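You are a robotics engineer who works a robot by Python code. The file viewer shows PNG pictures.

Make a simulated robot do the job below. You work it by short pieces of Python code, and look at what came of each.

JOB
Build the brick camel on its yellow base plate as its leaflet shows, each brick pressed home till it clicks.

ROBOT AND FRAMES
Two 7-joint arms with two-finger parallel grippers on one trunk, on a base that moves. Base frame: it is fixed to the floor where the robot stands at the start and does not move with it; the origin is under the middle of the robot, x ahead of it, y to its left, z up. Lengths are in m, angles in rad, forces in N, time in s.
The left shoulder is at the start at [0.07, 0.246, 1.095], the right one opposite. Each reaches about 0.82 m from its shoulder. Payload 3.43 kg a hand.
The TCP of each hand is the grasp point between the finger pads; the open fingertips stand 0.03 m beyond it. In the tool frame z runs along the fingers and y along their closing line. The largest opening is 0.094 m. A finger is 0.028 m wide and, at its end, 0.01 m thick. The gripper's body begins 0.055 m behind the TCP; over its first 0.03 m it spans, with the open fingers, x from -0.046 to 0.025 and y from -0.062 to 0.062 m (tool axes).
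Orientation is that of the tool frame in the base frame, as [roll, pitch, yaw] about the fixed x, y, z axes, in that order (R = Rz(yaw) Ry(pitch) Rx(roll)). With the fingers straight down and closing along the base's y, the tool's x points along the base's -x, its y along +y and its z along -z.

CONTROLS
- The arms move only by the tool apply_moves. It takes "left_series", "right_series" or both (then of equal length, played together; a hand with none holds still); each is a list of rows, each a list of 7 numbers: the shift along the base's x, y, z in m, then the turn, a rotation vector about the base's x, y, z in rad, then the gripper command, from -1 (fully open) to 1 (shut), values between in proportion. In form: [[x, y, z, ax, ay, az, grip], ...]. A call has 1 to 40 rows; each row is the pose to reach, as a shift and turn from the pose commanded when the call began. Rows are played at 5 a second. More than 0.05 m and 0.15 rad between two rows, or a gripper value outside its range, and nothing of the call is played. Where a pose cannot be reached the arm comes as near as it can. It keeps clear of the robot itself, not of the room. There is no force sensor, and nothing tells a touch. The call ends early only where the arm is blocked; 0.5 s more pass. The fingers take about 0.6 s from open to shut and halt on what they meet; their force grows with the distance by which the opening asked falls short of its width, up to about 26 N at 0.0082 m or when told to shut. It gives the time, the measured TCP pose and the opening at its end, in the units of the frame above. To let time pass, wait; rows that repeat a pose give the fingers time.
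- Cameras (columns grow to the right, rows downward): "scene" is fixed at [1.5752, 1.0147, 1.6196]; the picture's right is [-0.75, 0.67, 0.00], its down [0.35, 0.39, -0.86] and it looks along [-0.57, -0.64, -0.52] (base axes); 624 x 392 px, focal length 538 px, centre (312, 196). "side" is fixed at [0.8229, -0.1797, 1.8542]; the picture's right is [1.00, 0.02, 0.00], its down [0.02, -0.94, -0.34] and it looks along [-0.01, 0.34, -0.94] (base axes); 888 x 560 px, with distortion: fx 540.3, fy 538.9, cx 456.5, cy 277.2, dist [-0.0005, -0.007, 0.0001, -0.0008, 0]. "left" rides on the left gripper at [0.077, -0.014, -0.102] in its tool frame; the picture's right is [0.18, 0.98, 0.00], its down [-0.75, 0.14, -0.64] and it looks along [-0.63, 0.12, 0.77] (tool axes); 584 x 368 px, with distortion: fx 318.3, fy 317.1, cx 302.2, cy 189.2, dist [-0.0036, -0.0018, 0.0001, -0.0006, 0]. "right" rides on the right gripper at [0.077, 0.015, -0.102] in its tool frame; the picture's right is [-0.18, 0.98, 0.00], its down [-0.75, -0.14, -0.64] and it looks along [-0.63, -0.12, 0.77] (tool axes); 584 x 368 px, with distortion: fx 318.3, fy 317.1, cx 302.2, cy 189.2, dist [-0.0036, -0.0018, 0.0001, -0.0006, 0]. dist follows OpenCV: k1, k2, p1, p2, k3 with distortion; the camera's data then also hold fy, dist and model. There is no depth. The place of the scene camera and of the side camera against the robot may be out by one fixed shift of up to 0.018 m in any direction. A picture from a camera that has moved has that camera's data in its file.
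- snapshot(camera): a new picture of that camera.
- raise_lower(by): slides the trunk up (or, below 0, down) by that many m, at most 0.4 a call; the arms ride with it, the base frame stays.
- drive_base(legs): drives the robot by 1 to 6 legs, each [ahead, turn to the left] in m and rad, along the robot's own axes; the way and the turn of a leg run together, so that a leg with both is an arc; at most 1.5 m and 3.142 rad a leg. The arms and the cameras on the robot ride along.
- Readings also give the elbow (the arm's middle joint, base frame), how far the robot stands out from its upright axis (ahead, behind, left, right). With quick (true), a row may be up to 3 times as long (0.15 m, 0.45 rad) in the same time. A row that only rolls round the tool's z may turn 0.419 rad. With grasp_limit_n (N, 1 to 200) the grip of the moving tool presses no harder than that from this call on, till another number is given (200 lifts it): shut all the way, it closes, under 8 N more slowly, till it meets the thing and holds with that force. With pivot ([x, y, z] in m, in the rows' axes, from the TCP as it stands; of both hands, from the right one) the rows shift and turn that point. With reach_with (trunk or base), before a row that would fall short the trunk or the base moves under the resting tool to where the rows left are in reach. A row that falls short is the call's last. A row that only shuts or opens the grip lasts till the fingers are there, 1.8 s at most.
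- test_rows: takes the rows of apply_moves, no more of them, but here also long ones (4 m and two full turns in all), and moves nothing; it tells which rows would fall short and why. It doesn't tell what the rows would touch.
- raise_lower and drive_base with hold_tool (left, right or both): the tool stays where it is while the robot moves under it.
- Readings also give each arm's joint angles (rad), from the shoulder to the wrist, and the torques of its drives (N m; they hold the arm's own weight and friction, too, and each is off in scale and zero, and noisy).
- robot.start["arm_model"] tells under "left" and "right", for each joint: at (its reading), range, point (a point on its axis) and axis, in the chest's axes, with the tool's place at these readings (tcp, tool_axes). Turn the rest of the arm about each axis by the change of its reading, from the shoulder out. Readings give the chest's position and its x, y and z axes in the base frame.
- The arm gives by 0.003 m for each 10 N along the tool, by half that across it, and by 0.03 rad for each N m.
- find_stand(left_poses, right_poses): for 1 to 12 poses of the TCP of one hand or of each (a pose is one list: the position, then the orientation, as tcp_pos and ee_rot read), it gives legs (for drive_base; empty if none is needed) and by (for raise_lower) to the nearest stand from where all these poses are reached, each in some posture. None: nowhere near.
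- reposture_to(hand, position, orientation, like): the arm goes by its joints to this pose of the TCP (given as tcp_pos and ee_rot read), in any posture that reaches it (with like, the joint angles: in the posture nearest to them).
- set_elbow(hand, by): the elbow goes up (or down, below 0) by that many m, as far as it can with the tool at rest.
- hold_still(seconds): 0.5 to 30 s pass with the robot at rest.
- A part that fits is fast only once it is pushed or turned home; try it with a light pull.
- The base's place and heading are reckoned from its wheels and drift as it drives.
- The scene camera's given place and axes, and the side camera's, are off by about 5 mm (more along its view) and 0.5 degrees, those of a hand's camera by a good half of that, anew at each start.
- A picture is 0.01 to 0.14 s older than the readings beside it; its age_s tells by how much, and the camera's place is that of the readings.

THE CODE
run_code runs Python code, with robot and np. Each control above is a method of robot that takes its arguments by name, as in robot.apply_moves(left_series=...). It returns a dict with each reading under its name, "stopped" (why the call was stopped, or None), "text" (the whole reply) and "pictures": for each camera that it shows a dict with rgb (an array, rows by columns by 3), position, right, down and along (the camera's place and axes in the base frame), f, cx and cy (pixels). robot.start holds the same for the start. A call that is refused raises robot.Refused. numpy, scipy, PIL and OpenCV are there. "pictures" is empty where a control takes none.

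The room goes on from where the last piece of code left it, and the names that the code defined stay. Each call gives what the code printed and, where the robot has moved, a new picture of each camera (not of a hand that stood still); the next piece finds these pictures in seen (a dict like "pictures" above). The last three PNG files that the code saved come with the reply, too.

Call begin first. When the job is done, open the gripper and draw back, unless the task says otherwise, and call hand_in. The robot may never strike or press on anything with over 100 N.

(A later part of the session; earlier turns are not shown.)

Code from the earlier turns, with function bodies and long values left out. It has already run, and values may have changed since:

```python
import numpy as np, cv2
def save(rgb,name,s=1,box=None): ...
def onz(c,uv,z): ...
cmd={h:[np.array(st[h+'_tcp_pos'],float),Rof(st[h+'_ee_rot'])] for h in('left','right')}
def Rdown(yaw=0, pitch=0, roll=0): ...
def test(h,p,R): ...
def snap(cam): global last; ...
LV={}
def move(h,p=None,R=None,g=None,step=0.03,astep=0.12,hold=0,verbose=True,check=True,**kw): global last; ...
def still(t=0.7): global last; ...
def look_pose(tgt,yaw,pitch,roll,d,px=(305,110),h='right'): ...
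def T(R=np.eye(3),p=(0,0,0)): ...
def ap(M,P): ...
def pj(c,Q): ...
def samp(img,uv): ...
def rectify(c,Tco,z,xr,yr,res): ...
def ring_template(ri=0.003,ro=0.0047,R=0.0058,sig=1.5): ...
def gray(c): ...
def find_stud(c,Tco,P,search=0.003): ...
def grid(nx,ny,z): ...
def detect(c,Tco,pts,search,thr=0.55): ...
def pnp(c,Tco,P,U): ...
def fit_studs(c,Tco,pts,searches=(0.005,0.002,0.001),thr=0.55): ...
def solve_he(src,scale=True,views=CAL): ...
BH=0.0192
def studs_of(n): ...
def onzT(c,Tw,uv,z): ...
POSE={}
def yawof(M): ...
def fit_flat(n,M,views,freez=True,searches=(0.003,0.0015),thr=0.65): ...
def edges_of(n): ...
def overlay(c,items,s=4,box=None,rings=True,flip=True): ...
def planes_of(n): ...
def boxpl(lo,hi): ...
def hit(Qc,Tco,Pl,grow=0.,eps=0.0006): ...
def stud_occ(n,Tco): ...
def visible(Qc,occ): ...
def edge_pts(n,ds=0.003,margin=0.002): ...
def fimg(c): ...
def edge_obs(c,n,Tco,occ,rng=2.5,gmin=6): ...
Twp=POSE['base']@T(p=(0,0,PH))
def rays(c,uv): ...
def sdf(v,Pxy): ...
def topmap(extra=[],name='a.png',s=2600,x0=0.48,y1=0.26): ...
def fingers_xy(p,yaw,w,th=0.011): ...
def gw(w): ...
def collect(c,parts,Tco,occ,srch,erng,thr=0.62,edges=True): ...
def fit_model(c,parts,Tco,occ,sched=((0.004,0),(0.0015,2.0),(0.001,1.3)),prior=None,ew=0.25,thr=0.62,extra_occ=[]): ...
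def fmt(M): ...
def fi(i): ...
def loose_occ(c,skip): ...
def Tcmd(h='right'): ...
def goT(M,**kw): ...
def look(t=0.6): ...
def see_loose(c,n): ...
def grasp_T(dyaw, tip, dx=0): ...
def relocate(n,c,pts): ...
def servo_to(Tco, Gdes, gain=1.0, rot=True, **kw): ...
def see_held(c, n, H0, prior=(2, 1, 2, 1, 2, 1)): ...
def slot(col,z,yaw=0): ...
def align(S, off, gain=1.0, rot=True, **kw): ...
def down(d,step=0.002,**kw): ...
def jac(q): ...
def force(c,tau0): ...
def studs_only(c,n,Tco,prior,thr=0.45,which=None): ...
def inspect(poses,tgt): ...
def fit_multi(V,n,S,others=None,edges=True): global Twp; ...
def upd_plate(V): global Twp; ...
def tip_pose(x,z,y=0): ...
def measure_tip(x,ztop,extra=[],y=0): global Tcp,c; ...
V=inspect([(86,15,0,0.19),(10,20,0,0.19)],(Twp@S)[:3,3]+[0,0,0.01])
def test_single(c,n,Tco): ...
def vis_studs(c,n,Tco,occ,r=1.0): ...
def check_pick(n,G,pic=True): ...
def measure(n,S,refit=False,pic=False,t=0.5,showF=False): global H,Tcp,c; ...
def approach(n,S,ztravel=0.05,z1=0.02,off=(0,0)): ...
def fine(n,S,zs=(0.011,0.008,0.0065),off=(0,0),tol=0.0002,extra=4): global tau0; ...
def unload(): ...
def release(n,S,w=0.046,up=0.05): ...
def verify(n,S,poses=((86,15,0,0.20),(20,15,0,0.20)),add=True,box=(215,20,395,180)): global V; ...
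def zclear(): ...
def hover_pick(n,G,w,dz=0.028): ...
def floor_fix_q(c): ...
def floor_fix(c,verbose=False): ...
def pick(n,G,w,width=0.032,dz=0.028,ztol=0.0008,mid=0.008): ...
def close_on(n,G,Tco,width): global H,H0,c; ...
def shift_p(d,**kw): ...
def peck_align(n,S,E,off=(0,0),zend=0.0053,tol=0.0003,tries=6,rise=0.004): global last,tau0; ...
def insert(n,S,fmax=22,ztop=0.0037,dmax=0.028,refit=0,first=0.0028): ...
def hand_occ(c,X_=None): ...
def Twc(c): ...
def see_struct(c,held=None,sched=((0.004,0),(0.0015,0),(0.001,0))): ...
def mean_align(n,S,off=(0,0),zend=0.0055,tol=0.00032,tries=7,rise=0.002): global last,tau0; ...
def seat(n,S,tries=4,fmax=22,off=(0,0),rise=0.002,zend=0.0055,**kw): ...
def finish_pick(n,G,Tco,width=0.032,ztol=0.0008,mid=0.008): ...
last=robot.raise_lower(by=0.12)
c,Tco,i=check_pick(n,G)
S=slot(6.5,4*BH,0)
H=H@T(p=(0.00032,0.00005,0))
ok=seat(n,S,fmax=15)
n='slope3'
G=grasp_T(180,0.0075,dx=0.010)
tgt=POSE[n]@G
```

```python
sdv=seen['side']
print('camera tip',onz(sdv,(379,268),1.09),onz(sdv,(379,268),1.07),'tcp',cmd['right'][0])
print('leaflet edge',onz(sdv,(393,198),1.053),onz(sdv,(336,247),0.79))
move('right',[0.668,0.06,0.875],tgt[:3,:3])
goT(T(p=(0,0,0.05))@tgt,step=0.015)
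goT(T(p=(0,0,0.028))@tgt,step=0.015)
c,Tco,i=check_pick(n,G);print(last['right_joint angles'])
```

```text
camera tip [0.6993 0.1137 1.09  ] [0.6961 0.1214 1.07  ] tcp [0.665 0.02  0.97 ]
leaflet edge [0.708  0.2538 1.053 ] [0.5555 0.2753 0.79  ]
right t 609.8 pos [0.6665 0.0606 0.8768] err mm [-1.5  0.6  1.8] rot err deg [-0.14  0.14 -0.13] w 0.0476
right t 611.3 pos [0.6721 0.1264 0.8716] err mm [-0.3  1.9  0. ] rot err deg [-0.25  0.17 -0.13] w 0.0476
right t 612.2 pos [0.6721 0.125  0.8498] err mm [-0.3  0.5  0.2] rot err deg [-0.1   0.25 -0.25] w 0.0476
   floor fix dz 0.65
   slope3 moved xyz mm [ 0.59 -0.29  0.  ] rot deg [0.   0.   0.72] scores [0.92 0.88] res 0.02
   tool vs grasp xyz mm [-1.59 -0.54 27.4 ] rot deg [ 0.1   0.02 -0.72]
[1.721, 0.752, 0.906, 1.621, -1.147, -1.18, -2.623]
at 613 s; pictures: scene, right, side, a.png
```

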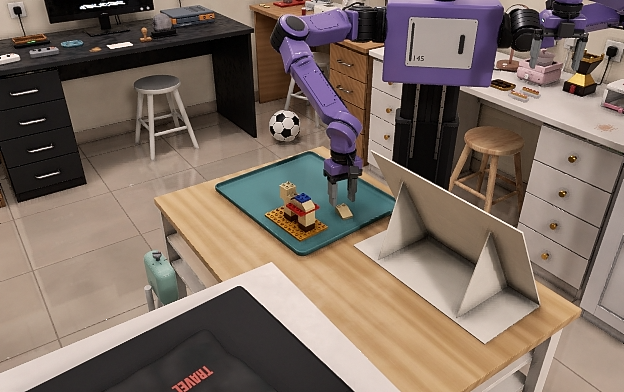

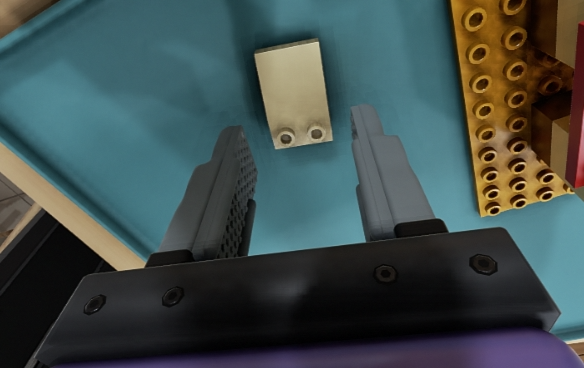

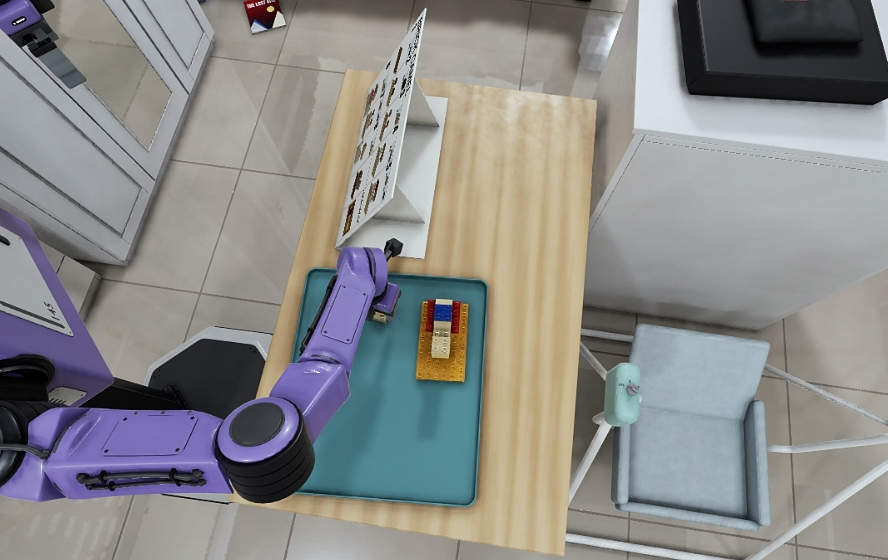

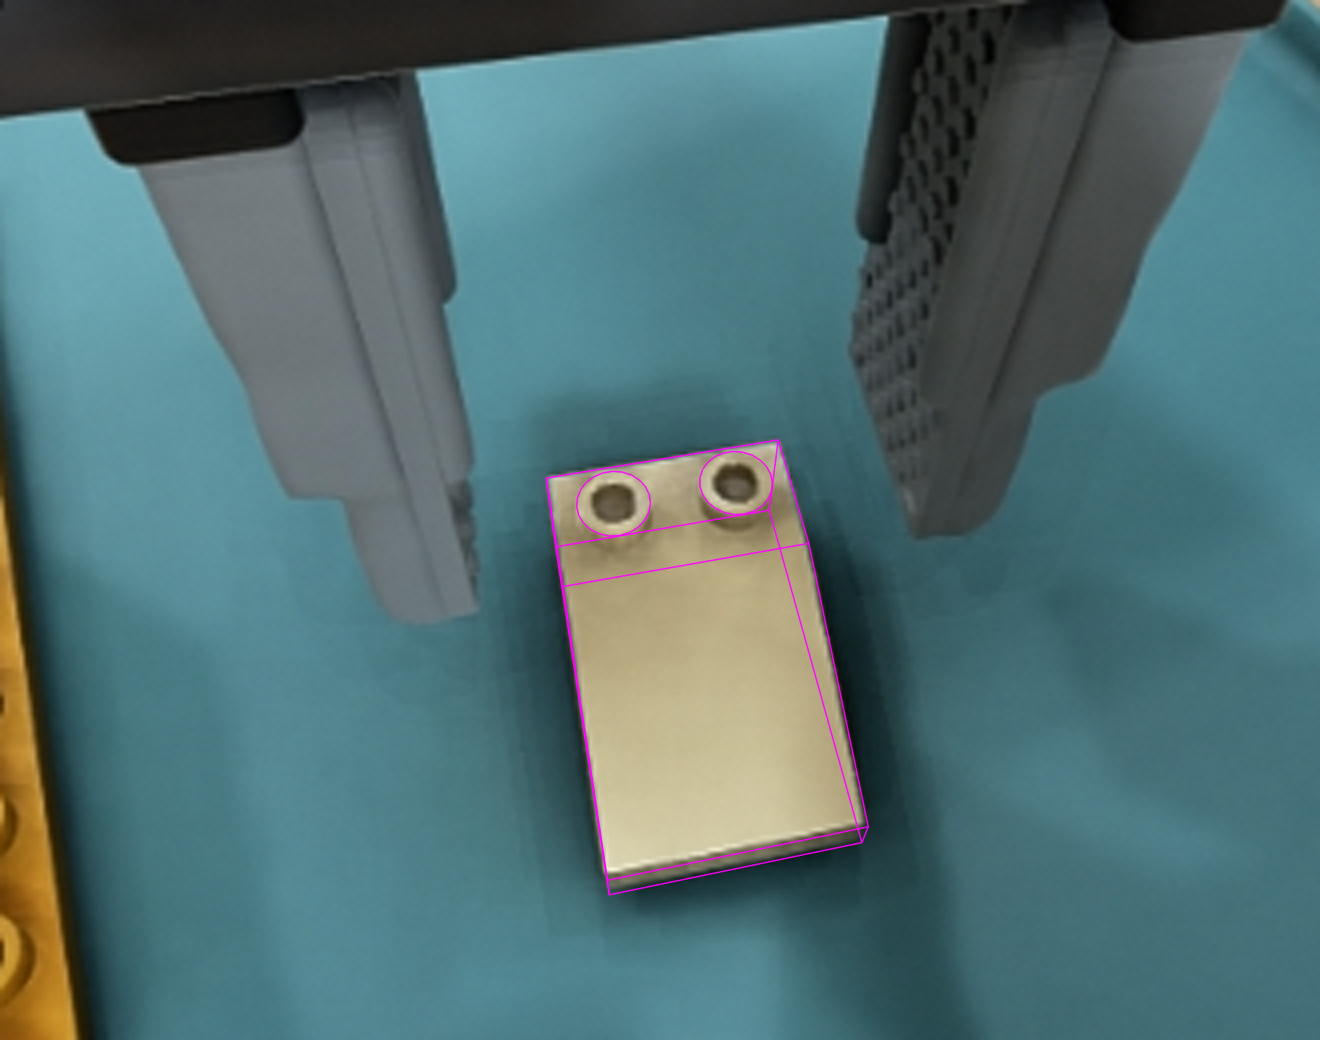

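```python
finish_pick(n,G,Tco)
move('right',[0.665,0.03,0.89],verbose=False)
move('right',[0.665,0.0,0.98],verbose=False)
move('right',None,Rdown(170),verbose=False)
move('right',None,Rdown(87),verbose=False)
S=slot(7,5*BH,180)
E=approach(n,S,ztravel=0.05,z1=0.02);align(S,(0,0,0.011),step=0.005);E=measure(n,S,refit=1,pic='b.png')
```

```text
floor fix dz 0.76
   slope3 moved xyz mm [0.65 1.36 0.  ] rot deg [ 0.    0.   -0.33] scores [0.87 0.85] res 0.01
   tool vs grasp xyz mm [0.81 0.54 8.34] rot deg [0.12 0.04 0.55]
   floor fix dz 0.14
   slope3 moved xyz mm [ 0.13 -1.5   0.  ] rot deg [0.   0.   0.23] scores [0.88 0.89] res 0.01
   tool vs grasp xyz mm [ 0.9  -0.66  1.01] rot deg [ 0.16 -0.06  0.2 ]
   floor fix dz 0.46
   slope3 moved xyz mm [-0.95  0.86  0.  ] rot deg [ 0.    0.   -0.05] scores [0.87 0.88] res 0.01
   tool vs grasp xyz mm [-0.1  -0.24 -0.28] rot deg [0.15 0.01 0.28]
  closed w 0.0306 H xyz mm [ 0.1  -0.2   0.28] rot deg [-0.   -0.01  0.  ] | seen xyz mm [ 0.   -0.13  0.3 ] rot deg [ 0.03 -0.    0.56] [0.75 0.75] res 0.08
  lifted w 0.0306 xyz mm [-0.32 -0.03  0.28] rot deg [ 0.02 -0.01  0.96] [0.72 0.61] res 0.05
  part-slot xyz mm [-0.59 -0.9  19.46] rot deg [-0.17  0.12  0.18] | tool-cmd [-0.5 -0.8 -0.6] | st 20 0.04   held xyz mm [-0.39  0.08 -0.21] rot deg [-0.02 -0.06  0.01]
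  part-slot xyz mm [ 0.84 -0.7  11.69] rot deg [ 0.24 -0.16 -0.29] | tool-cmd [ 0.2 -1.7  0.2] | st 20 0.05   held xyz mm [-0.34  0.15 -0.19] rot deg [ 0.03 -0.06  0.21]
at 635 s; pictures: scene, right, side, a.png, b.png
```

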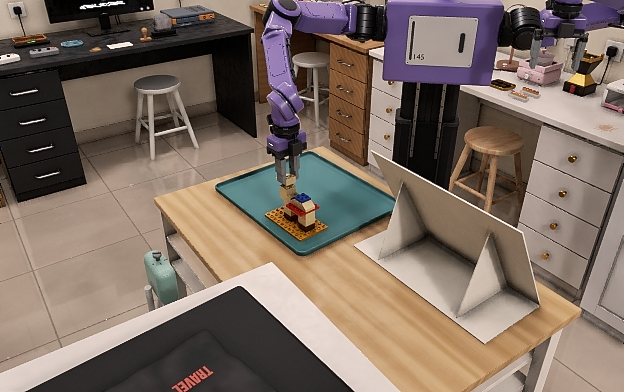

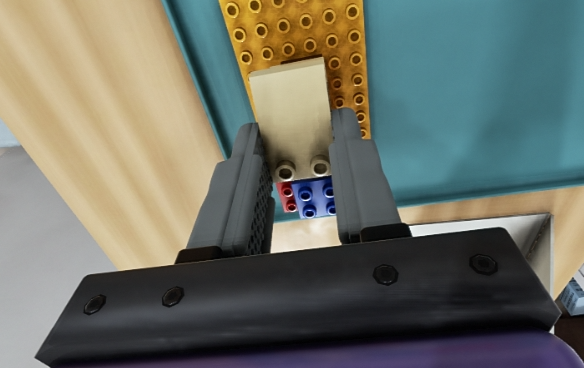

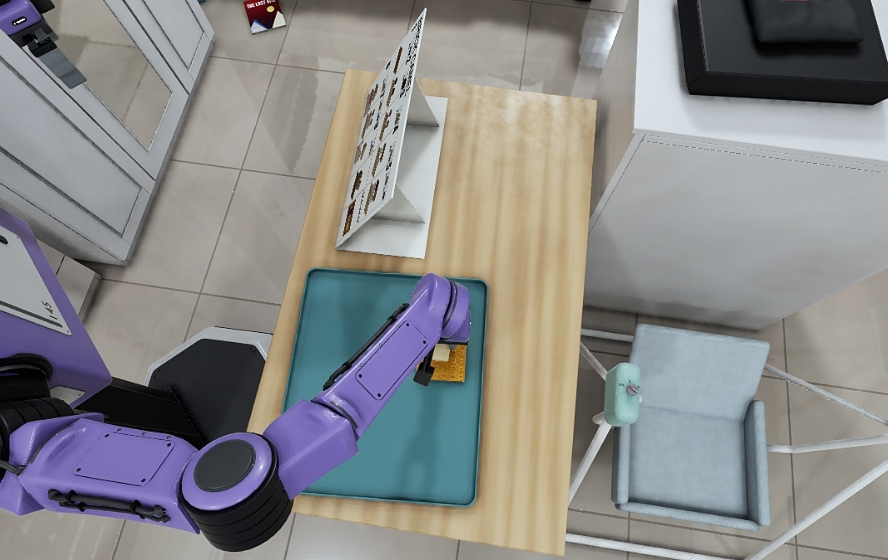

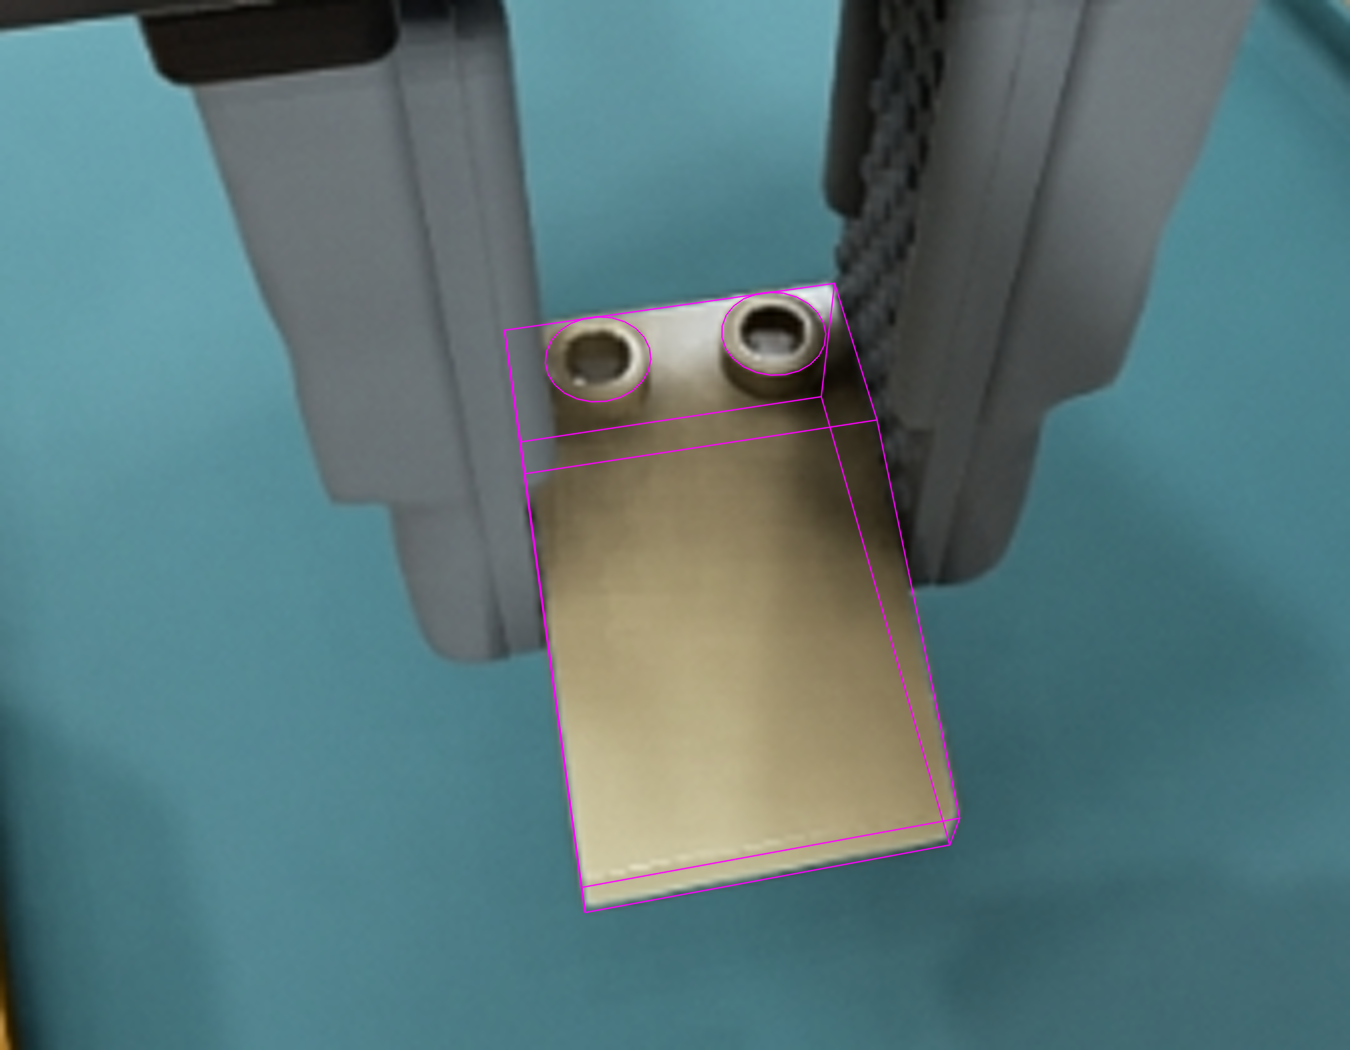

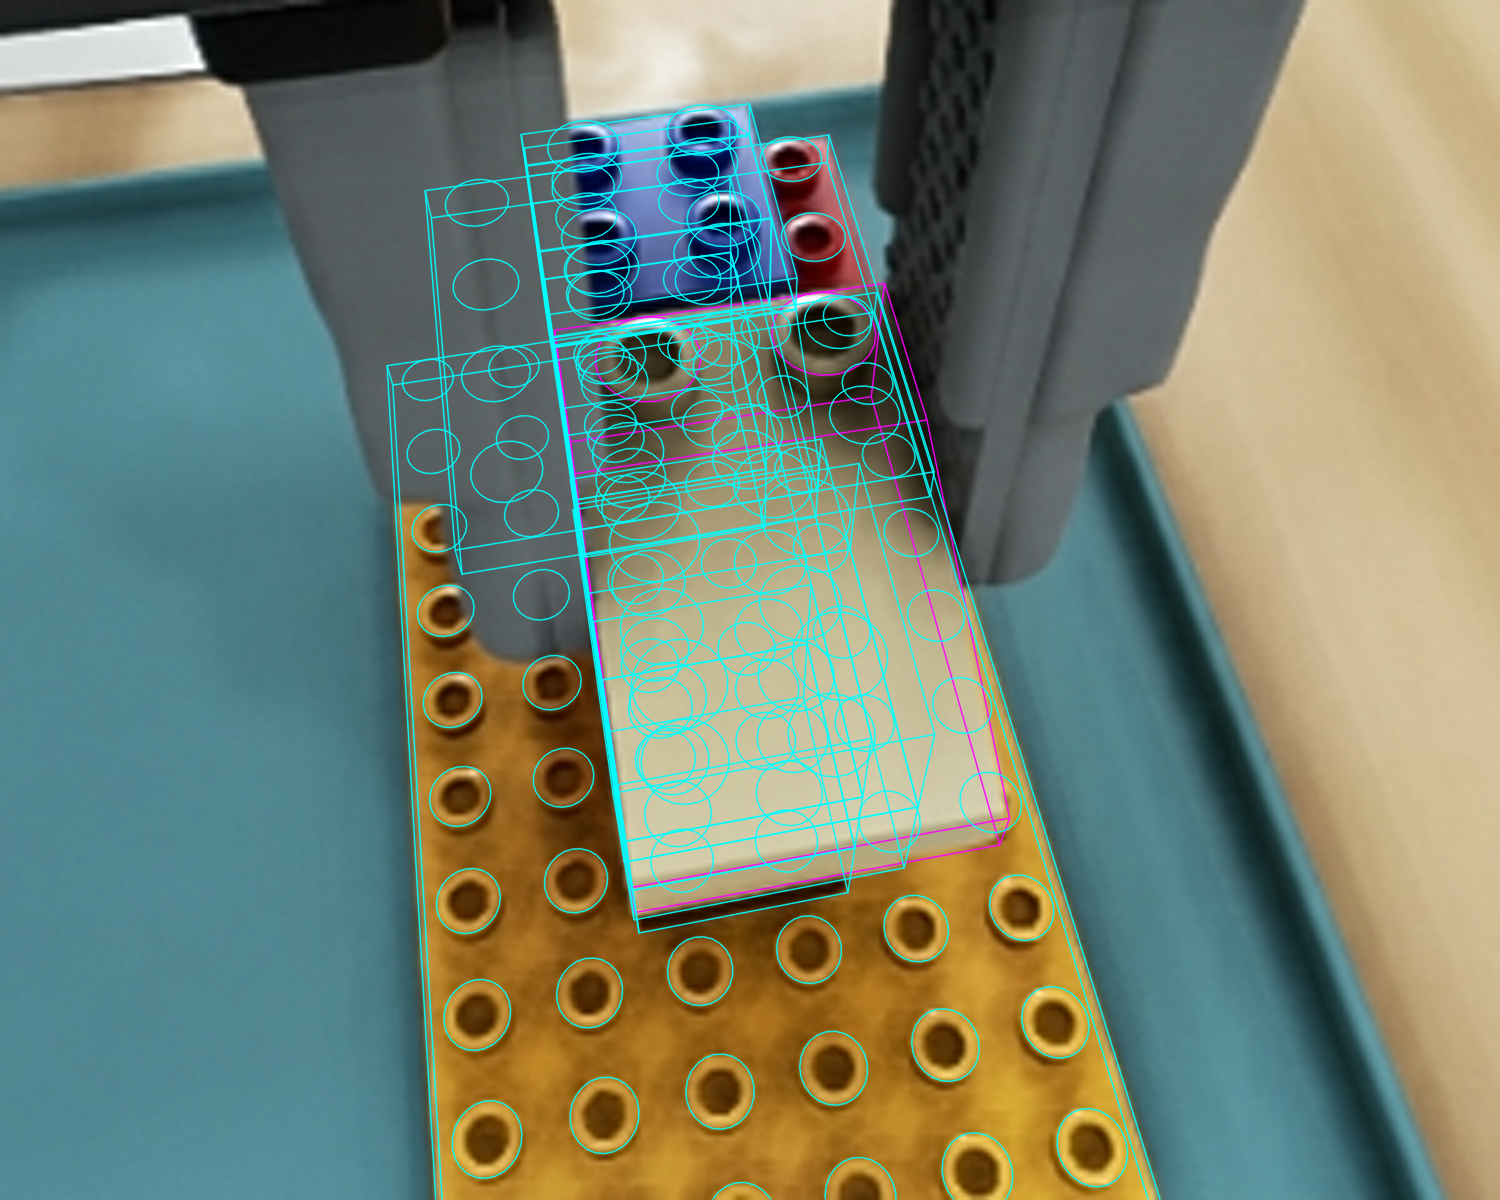

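```python
ok=seat(n,S,fmax=15);print(ok)
E=measure(n,S,refit=1)
if ok:
    release(n,S,w=0.046);M=verify(n,S,poses=((86,15,0,0.22),(5,25,0,0.23)),box=(220,10,410,190))
```

```text
part-slot xyz mm [ 0.78 -0.69 11.75] rot deg [ 0.23 -0.17 -0.31] | tool-cmd [ 0.1 -1.7  0.2] | st 20 0.05  
  part-slot xyz mm [-1.13  0.24  5.73] rot deg [ 0.18 -0.23 -0.33] | tool-cmd [-1.  -1.4  0.5] | st 19 0.04  
  part-slot xyz mm [-1.02  0.02  5.34] rot deg [ 0.23 -0.22 -0.31] | tool-cmd [-1.5 -1.5  0.2] | st 19 0.04  
  part-slot xyz mm [-0.3   0.48  5.09] rot deg [ 0.22 -0.15 -0.32] | tool-cmd [-1.1 -1.1 -0.1] | st 19 0.04  
  part-slot xyz mm [-0.44  0.37  5.63] rot deg [ 0.22 -0.26 -0.31] | tool-cmd [-1.3 -1.1  0.3] | st 19 0.05  
  part-slot xyz mm [ 0.51 -0.38  5.24] rot deg [ 0.21 -0.23 -0.32] | tool-cmd [-0.5 -1.7 -0. ] | st 19 0.04  
  part-slot xyz mm [ 0.68 -0.63  4.73] rot deg [ 0.26 -0.19 -0.29] | tool-cmd [-0.4 -2.  -0.6] | st 20 0.04  
  part-slot xyz mm [-0.18  0.13  3.08] rot deg [ 0.15 -0.32 -0.35] | tool-cmd [-1.3 -1.2  0.6] | st 19 0.06 F [1.  1.2 1.2] 
  part-slot xyz mm [-0.3   0.21  2.69] rot deg [ 0.04 -0.38 -0.34] | tool-cmd [-1.5 -1.1  2.2] | st 18 0.04 F [ 0.4 -0.3  4.3] 
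  part-slot xyz mm [-0.07  0.1   2.62] rot deg [ 0.03 -0.19 -0.34] | tool-cmd [-1.1 -1.1  4.1] | st 19 0.04 F [ 0.7 -0.9  8. ] 
  part-slot xyz mm [ 0.18  0.05 -0.34] rot deg [-0.17  0.03 -0.27] | tool-cmd [-0.7 -1.1  4.1] | st 16 0.04 F [ 0.7 -0.7  8.2] 
  part-slot xyz mm [ 0.17  0.02 -0.4 ] rot deg [-0.24  0.01 -0.25] | tool-cmd [-0.8 -1.   7. ] | st 15 0.04 F [ 1.3 -1.4 13.5] 
  part-slot xyz mm [-0.    0.05 -0.39] rot deg [-0.27 -0.1  -0.24] | tool-cmd [-1. -1. 10.] | st 15 0.03 F [ 0.9 -2.5 17.7] 
True
  part-slot xyz mm [-0.04  0.05 -0.37] rot deg [-0.27 -0.12 -0.24] | tool-cmd [-1.  -1.  10.1] | st 16 0.04   held xyz mm [-0.37  0.07 -0.17] rot deg [-0.02 -0.06  0.02]
slope3 vs slot xyz mm [ 0.19  0.37 -0.39] rot deg [ 0.13 -0.03 -0.26] studs [2, 2]
plate [0.7989 0.0716 0.7905] 86.99584284718455
at 660 s; pictures: scene, right, side, a.png
```

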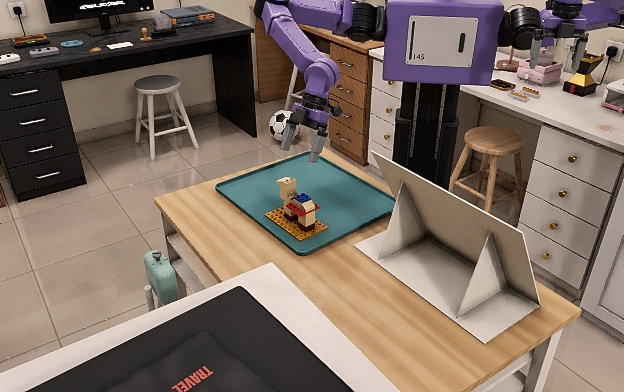

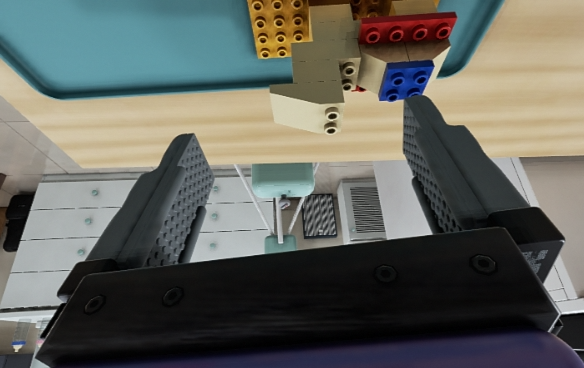

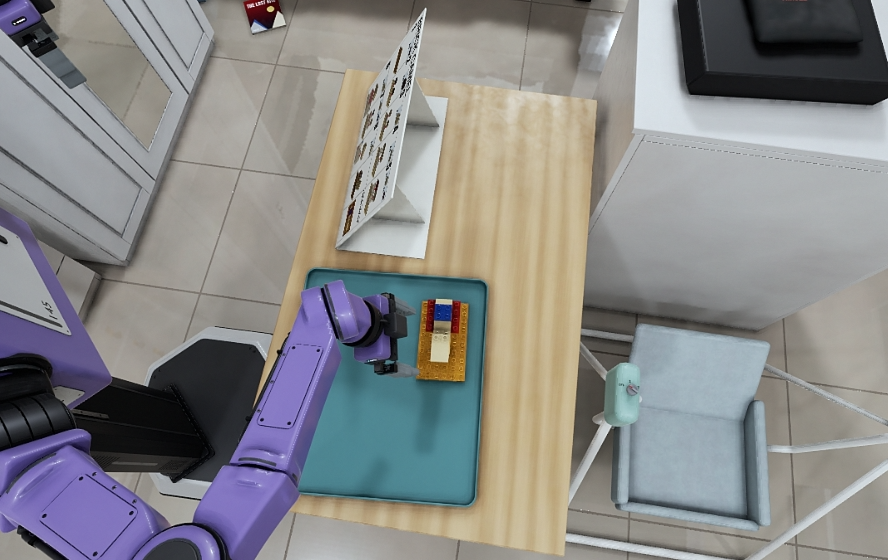

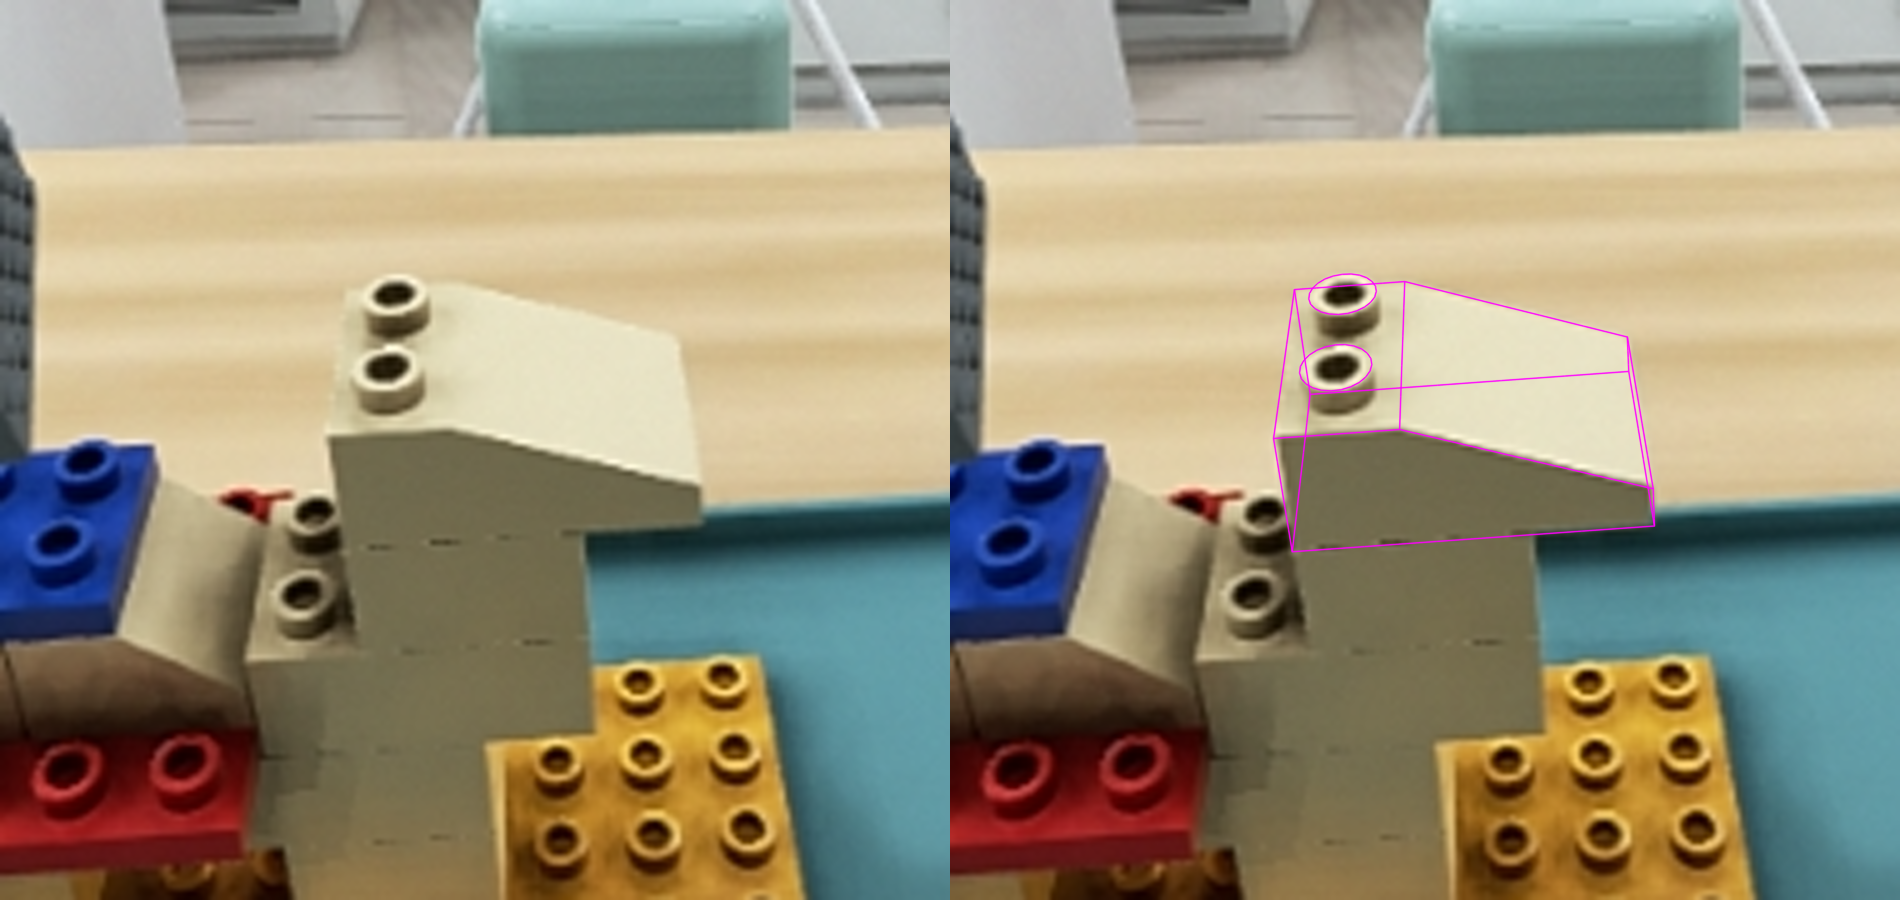

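```python
ctr=(Twp@T(p=(0,0,0.055)))[:3,3]
FV=[]
for a,px in [((5,42,0,0.29),(300,110)),((35,35,0,0.30),(300,110))]:
    p,R=look_pose(ctr,*a,px=px);print(p)
    move('right',p,R,g=-1,verbose=False);FV.append(look())
save(overlay(FV[0],[],6,(180,10,420,210)),'a.png')
lf=cv2.resize(np.ascontiguousarray(LV[('b',0)]['rgb'][::-1,::-1][195:305,160:285]),None,fx=7,fy=7,interpolation=cv2.INTER_CUBIC)
o=cv2.resize(np.ascontiguousarray(overlay(FV[1],[],5,(180,10,420,220))),(880,770))
save(np.hstack([lf,o]),'b.png')
for cc in FV+V:
    Tcp_,i=see_struct(cc)
    print(fi(i))
```

```text
[0.6568 0.0697 0.9333]
[0.6788 0.0015 0.9549]
studs 36 (0.04) edges 0 (0.00)
studs 34 (0.06) edges 0 (0.00)
studs 27 (0.08) edges 0 (0.00)
studs 16 (0.07) edges 0 (0.00)
at 664 s; pictures: scene, right, side, a.png, b.png
```

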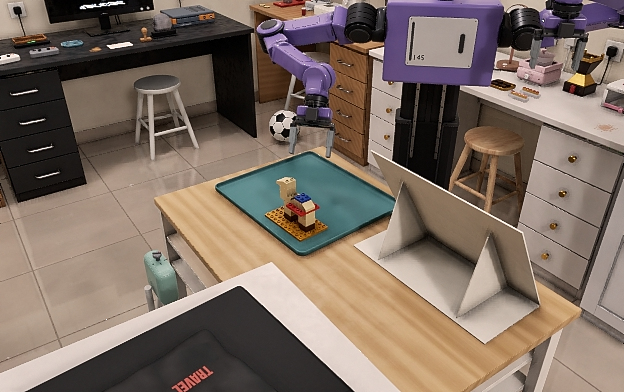

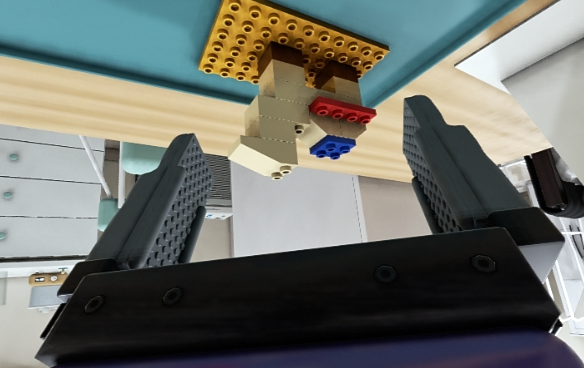

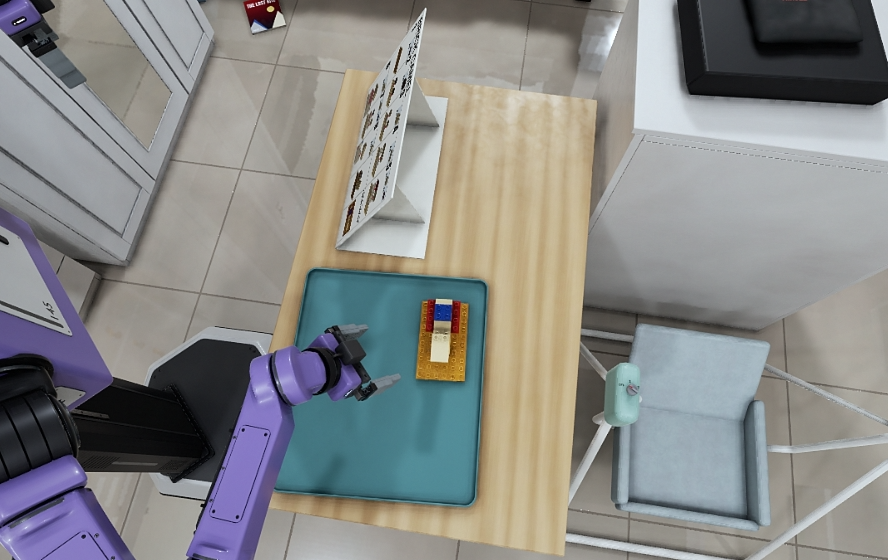

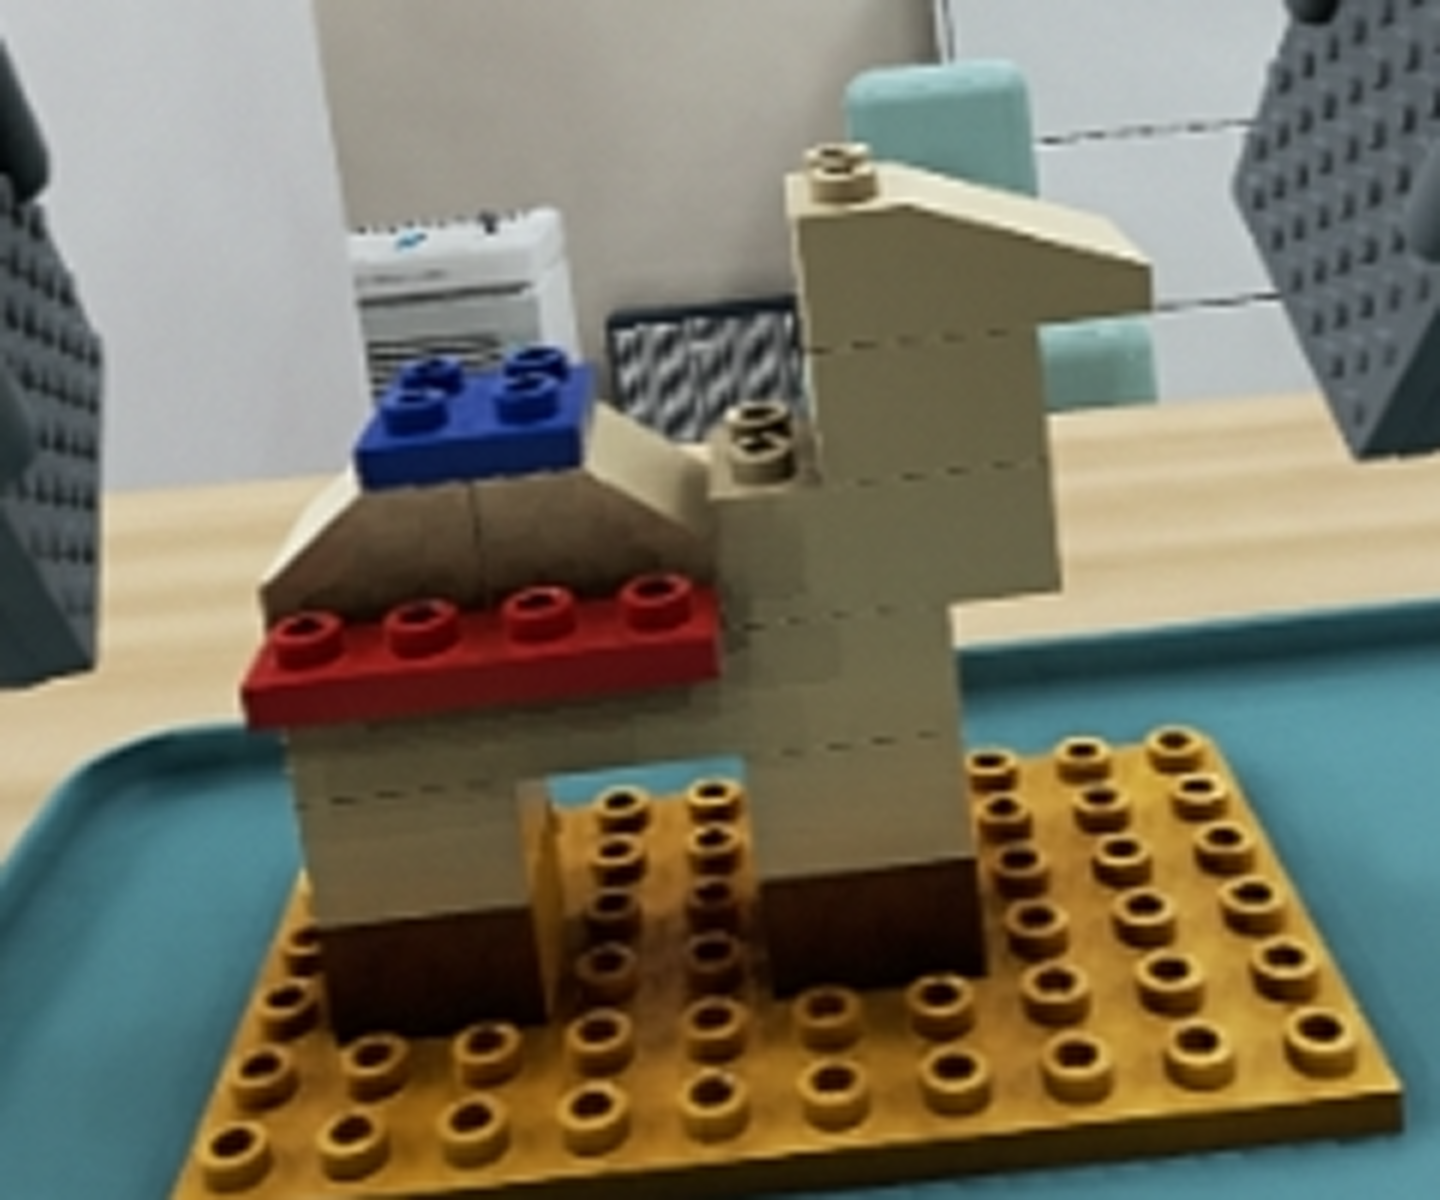

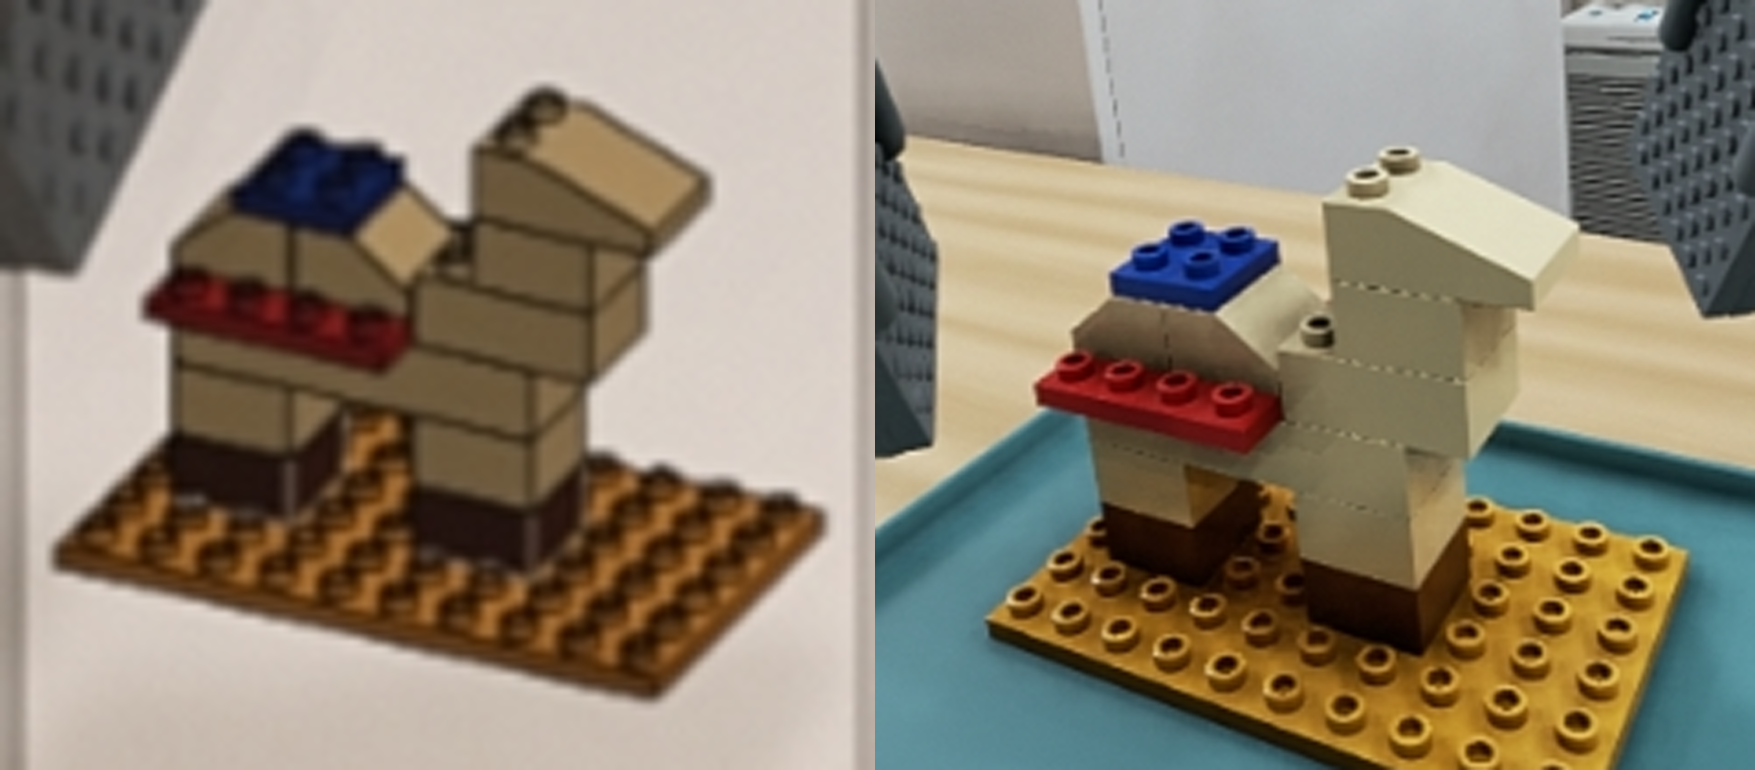

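```python
move('right',[0.62,-0.06,1.08],Rdown(35,15),g=-1)
move('right',[0.60,-0.10,1.12],Rdown(35,15),g=-1)
still(1.5)
s=snap('scene');save(s['rgb'],'a.png',5,(200,140,420,270))
```

```text
right t 665.8 pos [ 0.6209 -0.0597  1.0802] err mm [0.9 0.3 0.2] rot err deg [-0.02 -0.31  0.05] w 0.0936
right t 666.8 pos [ 0.6002 -0.0989  1.12  ] err mm [0.2 1.1 0. ] rot err deg [ 0.04 -0.4   0.05] w 0.0936
at 668 s; pictures: scene, right, side, a.png
```

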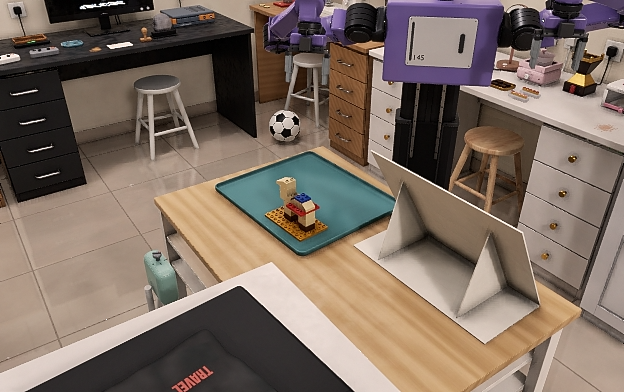

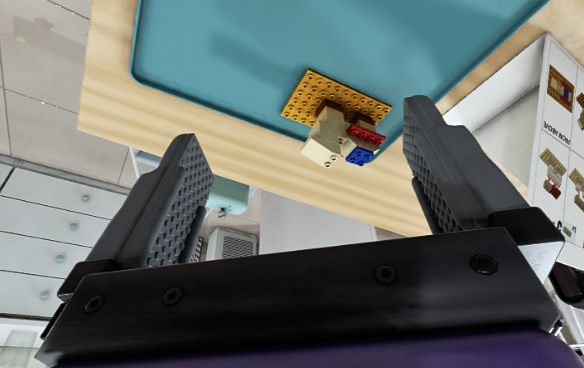

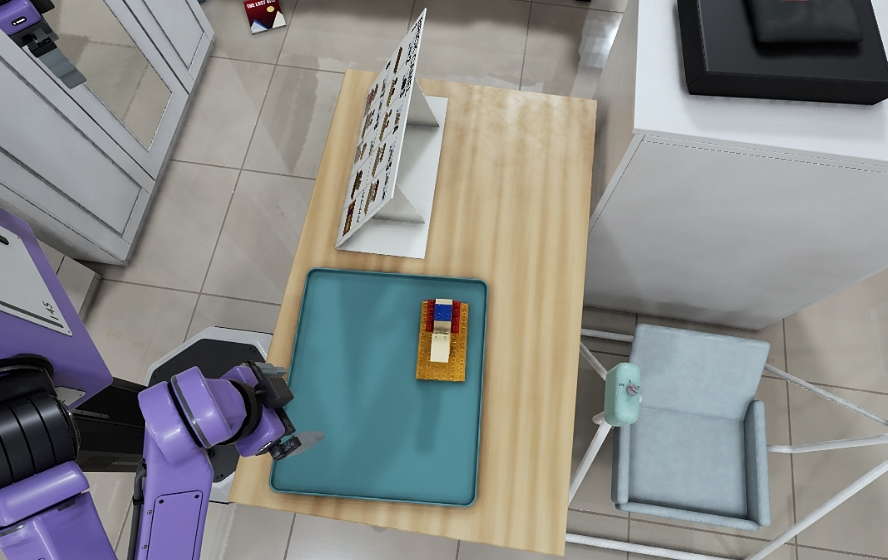

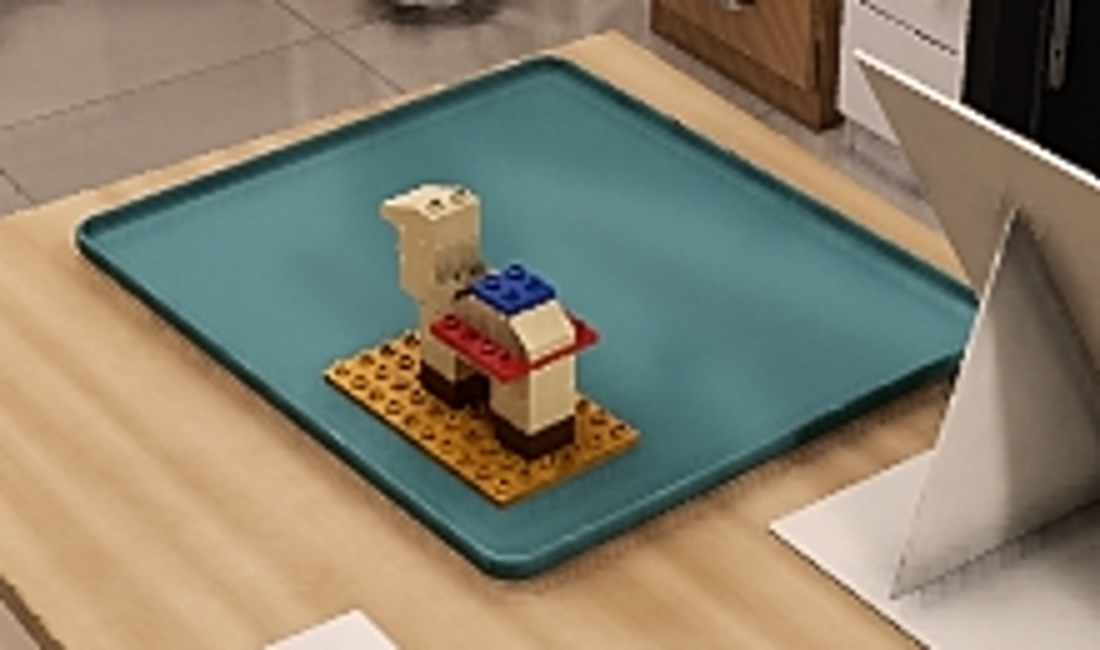

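Request:
hand_in()

```text
Handed in.
```

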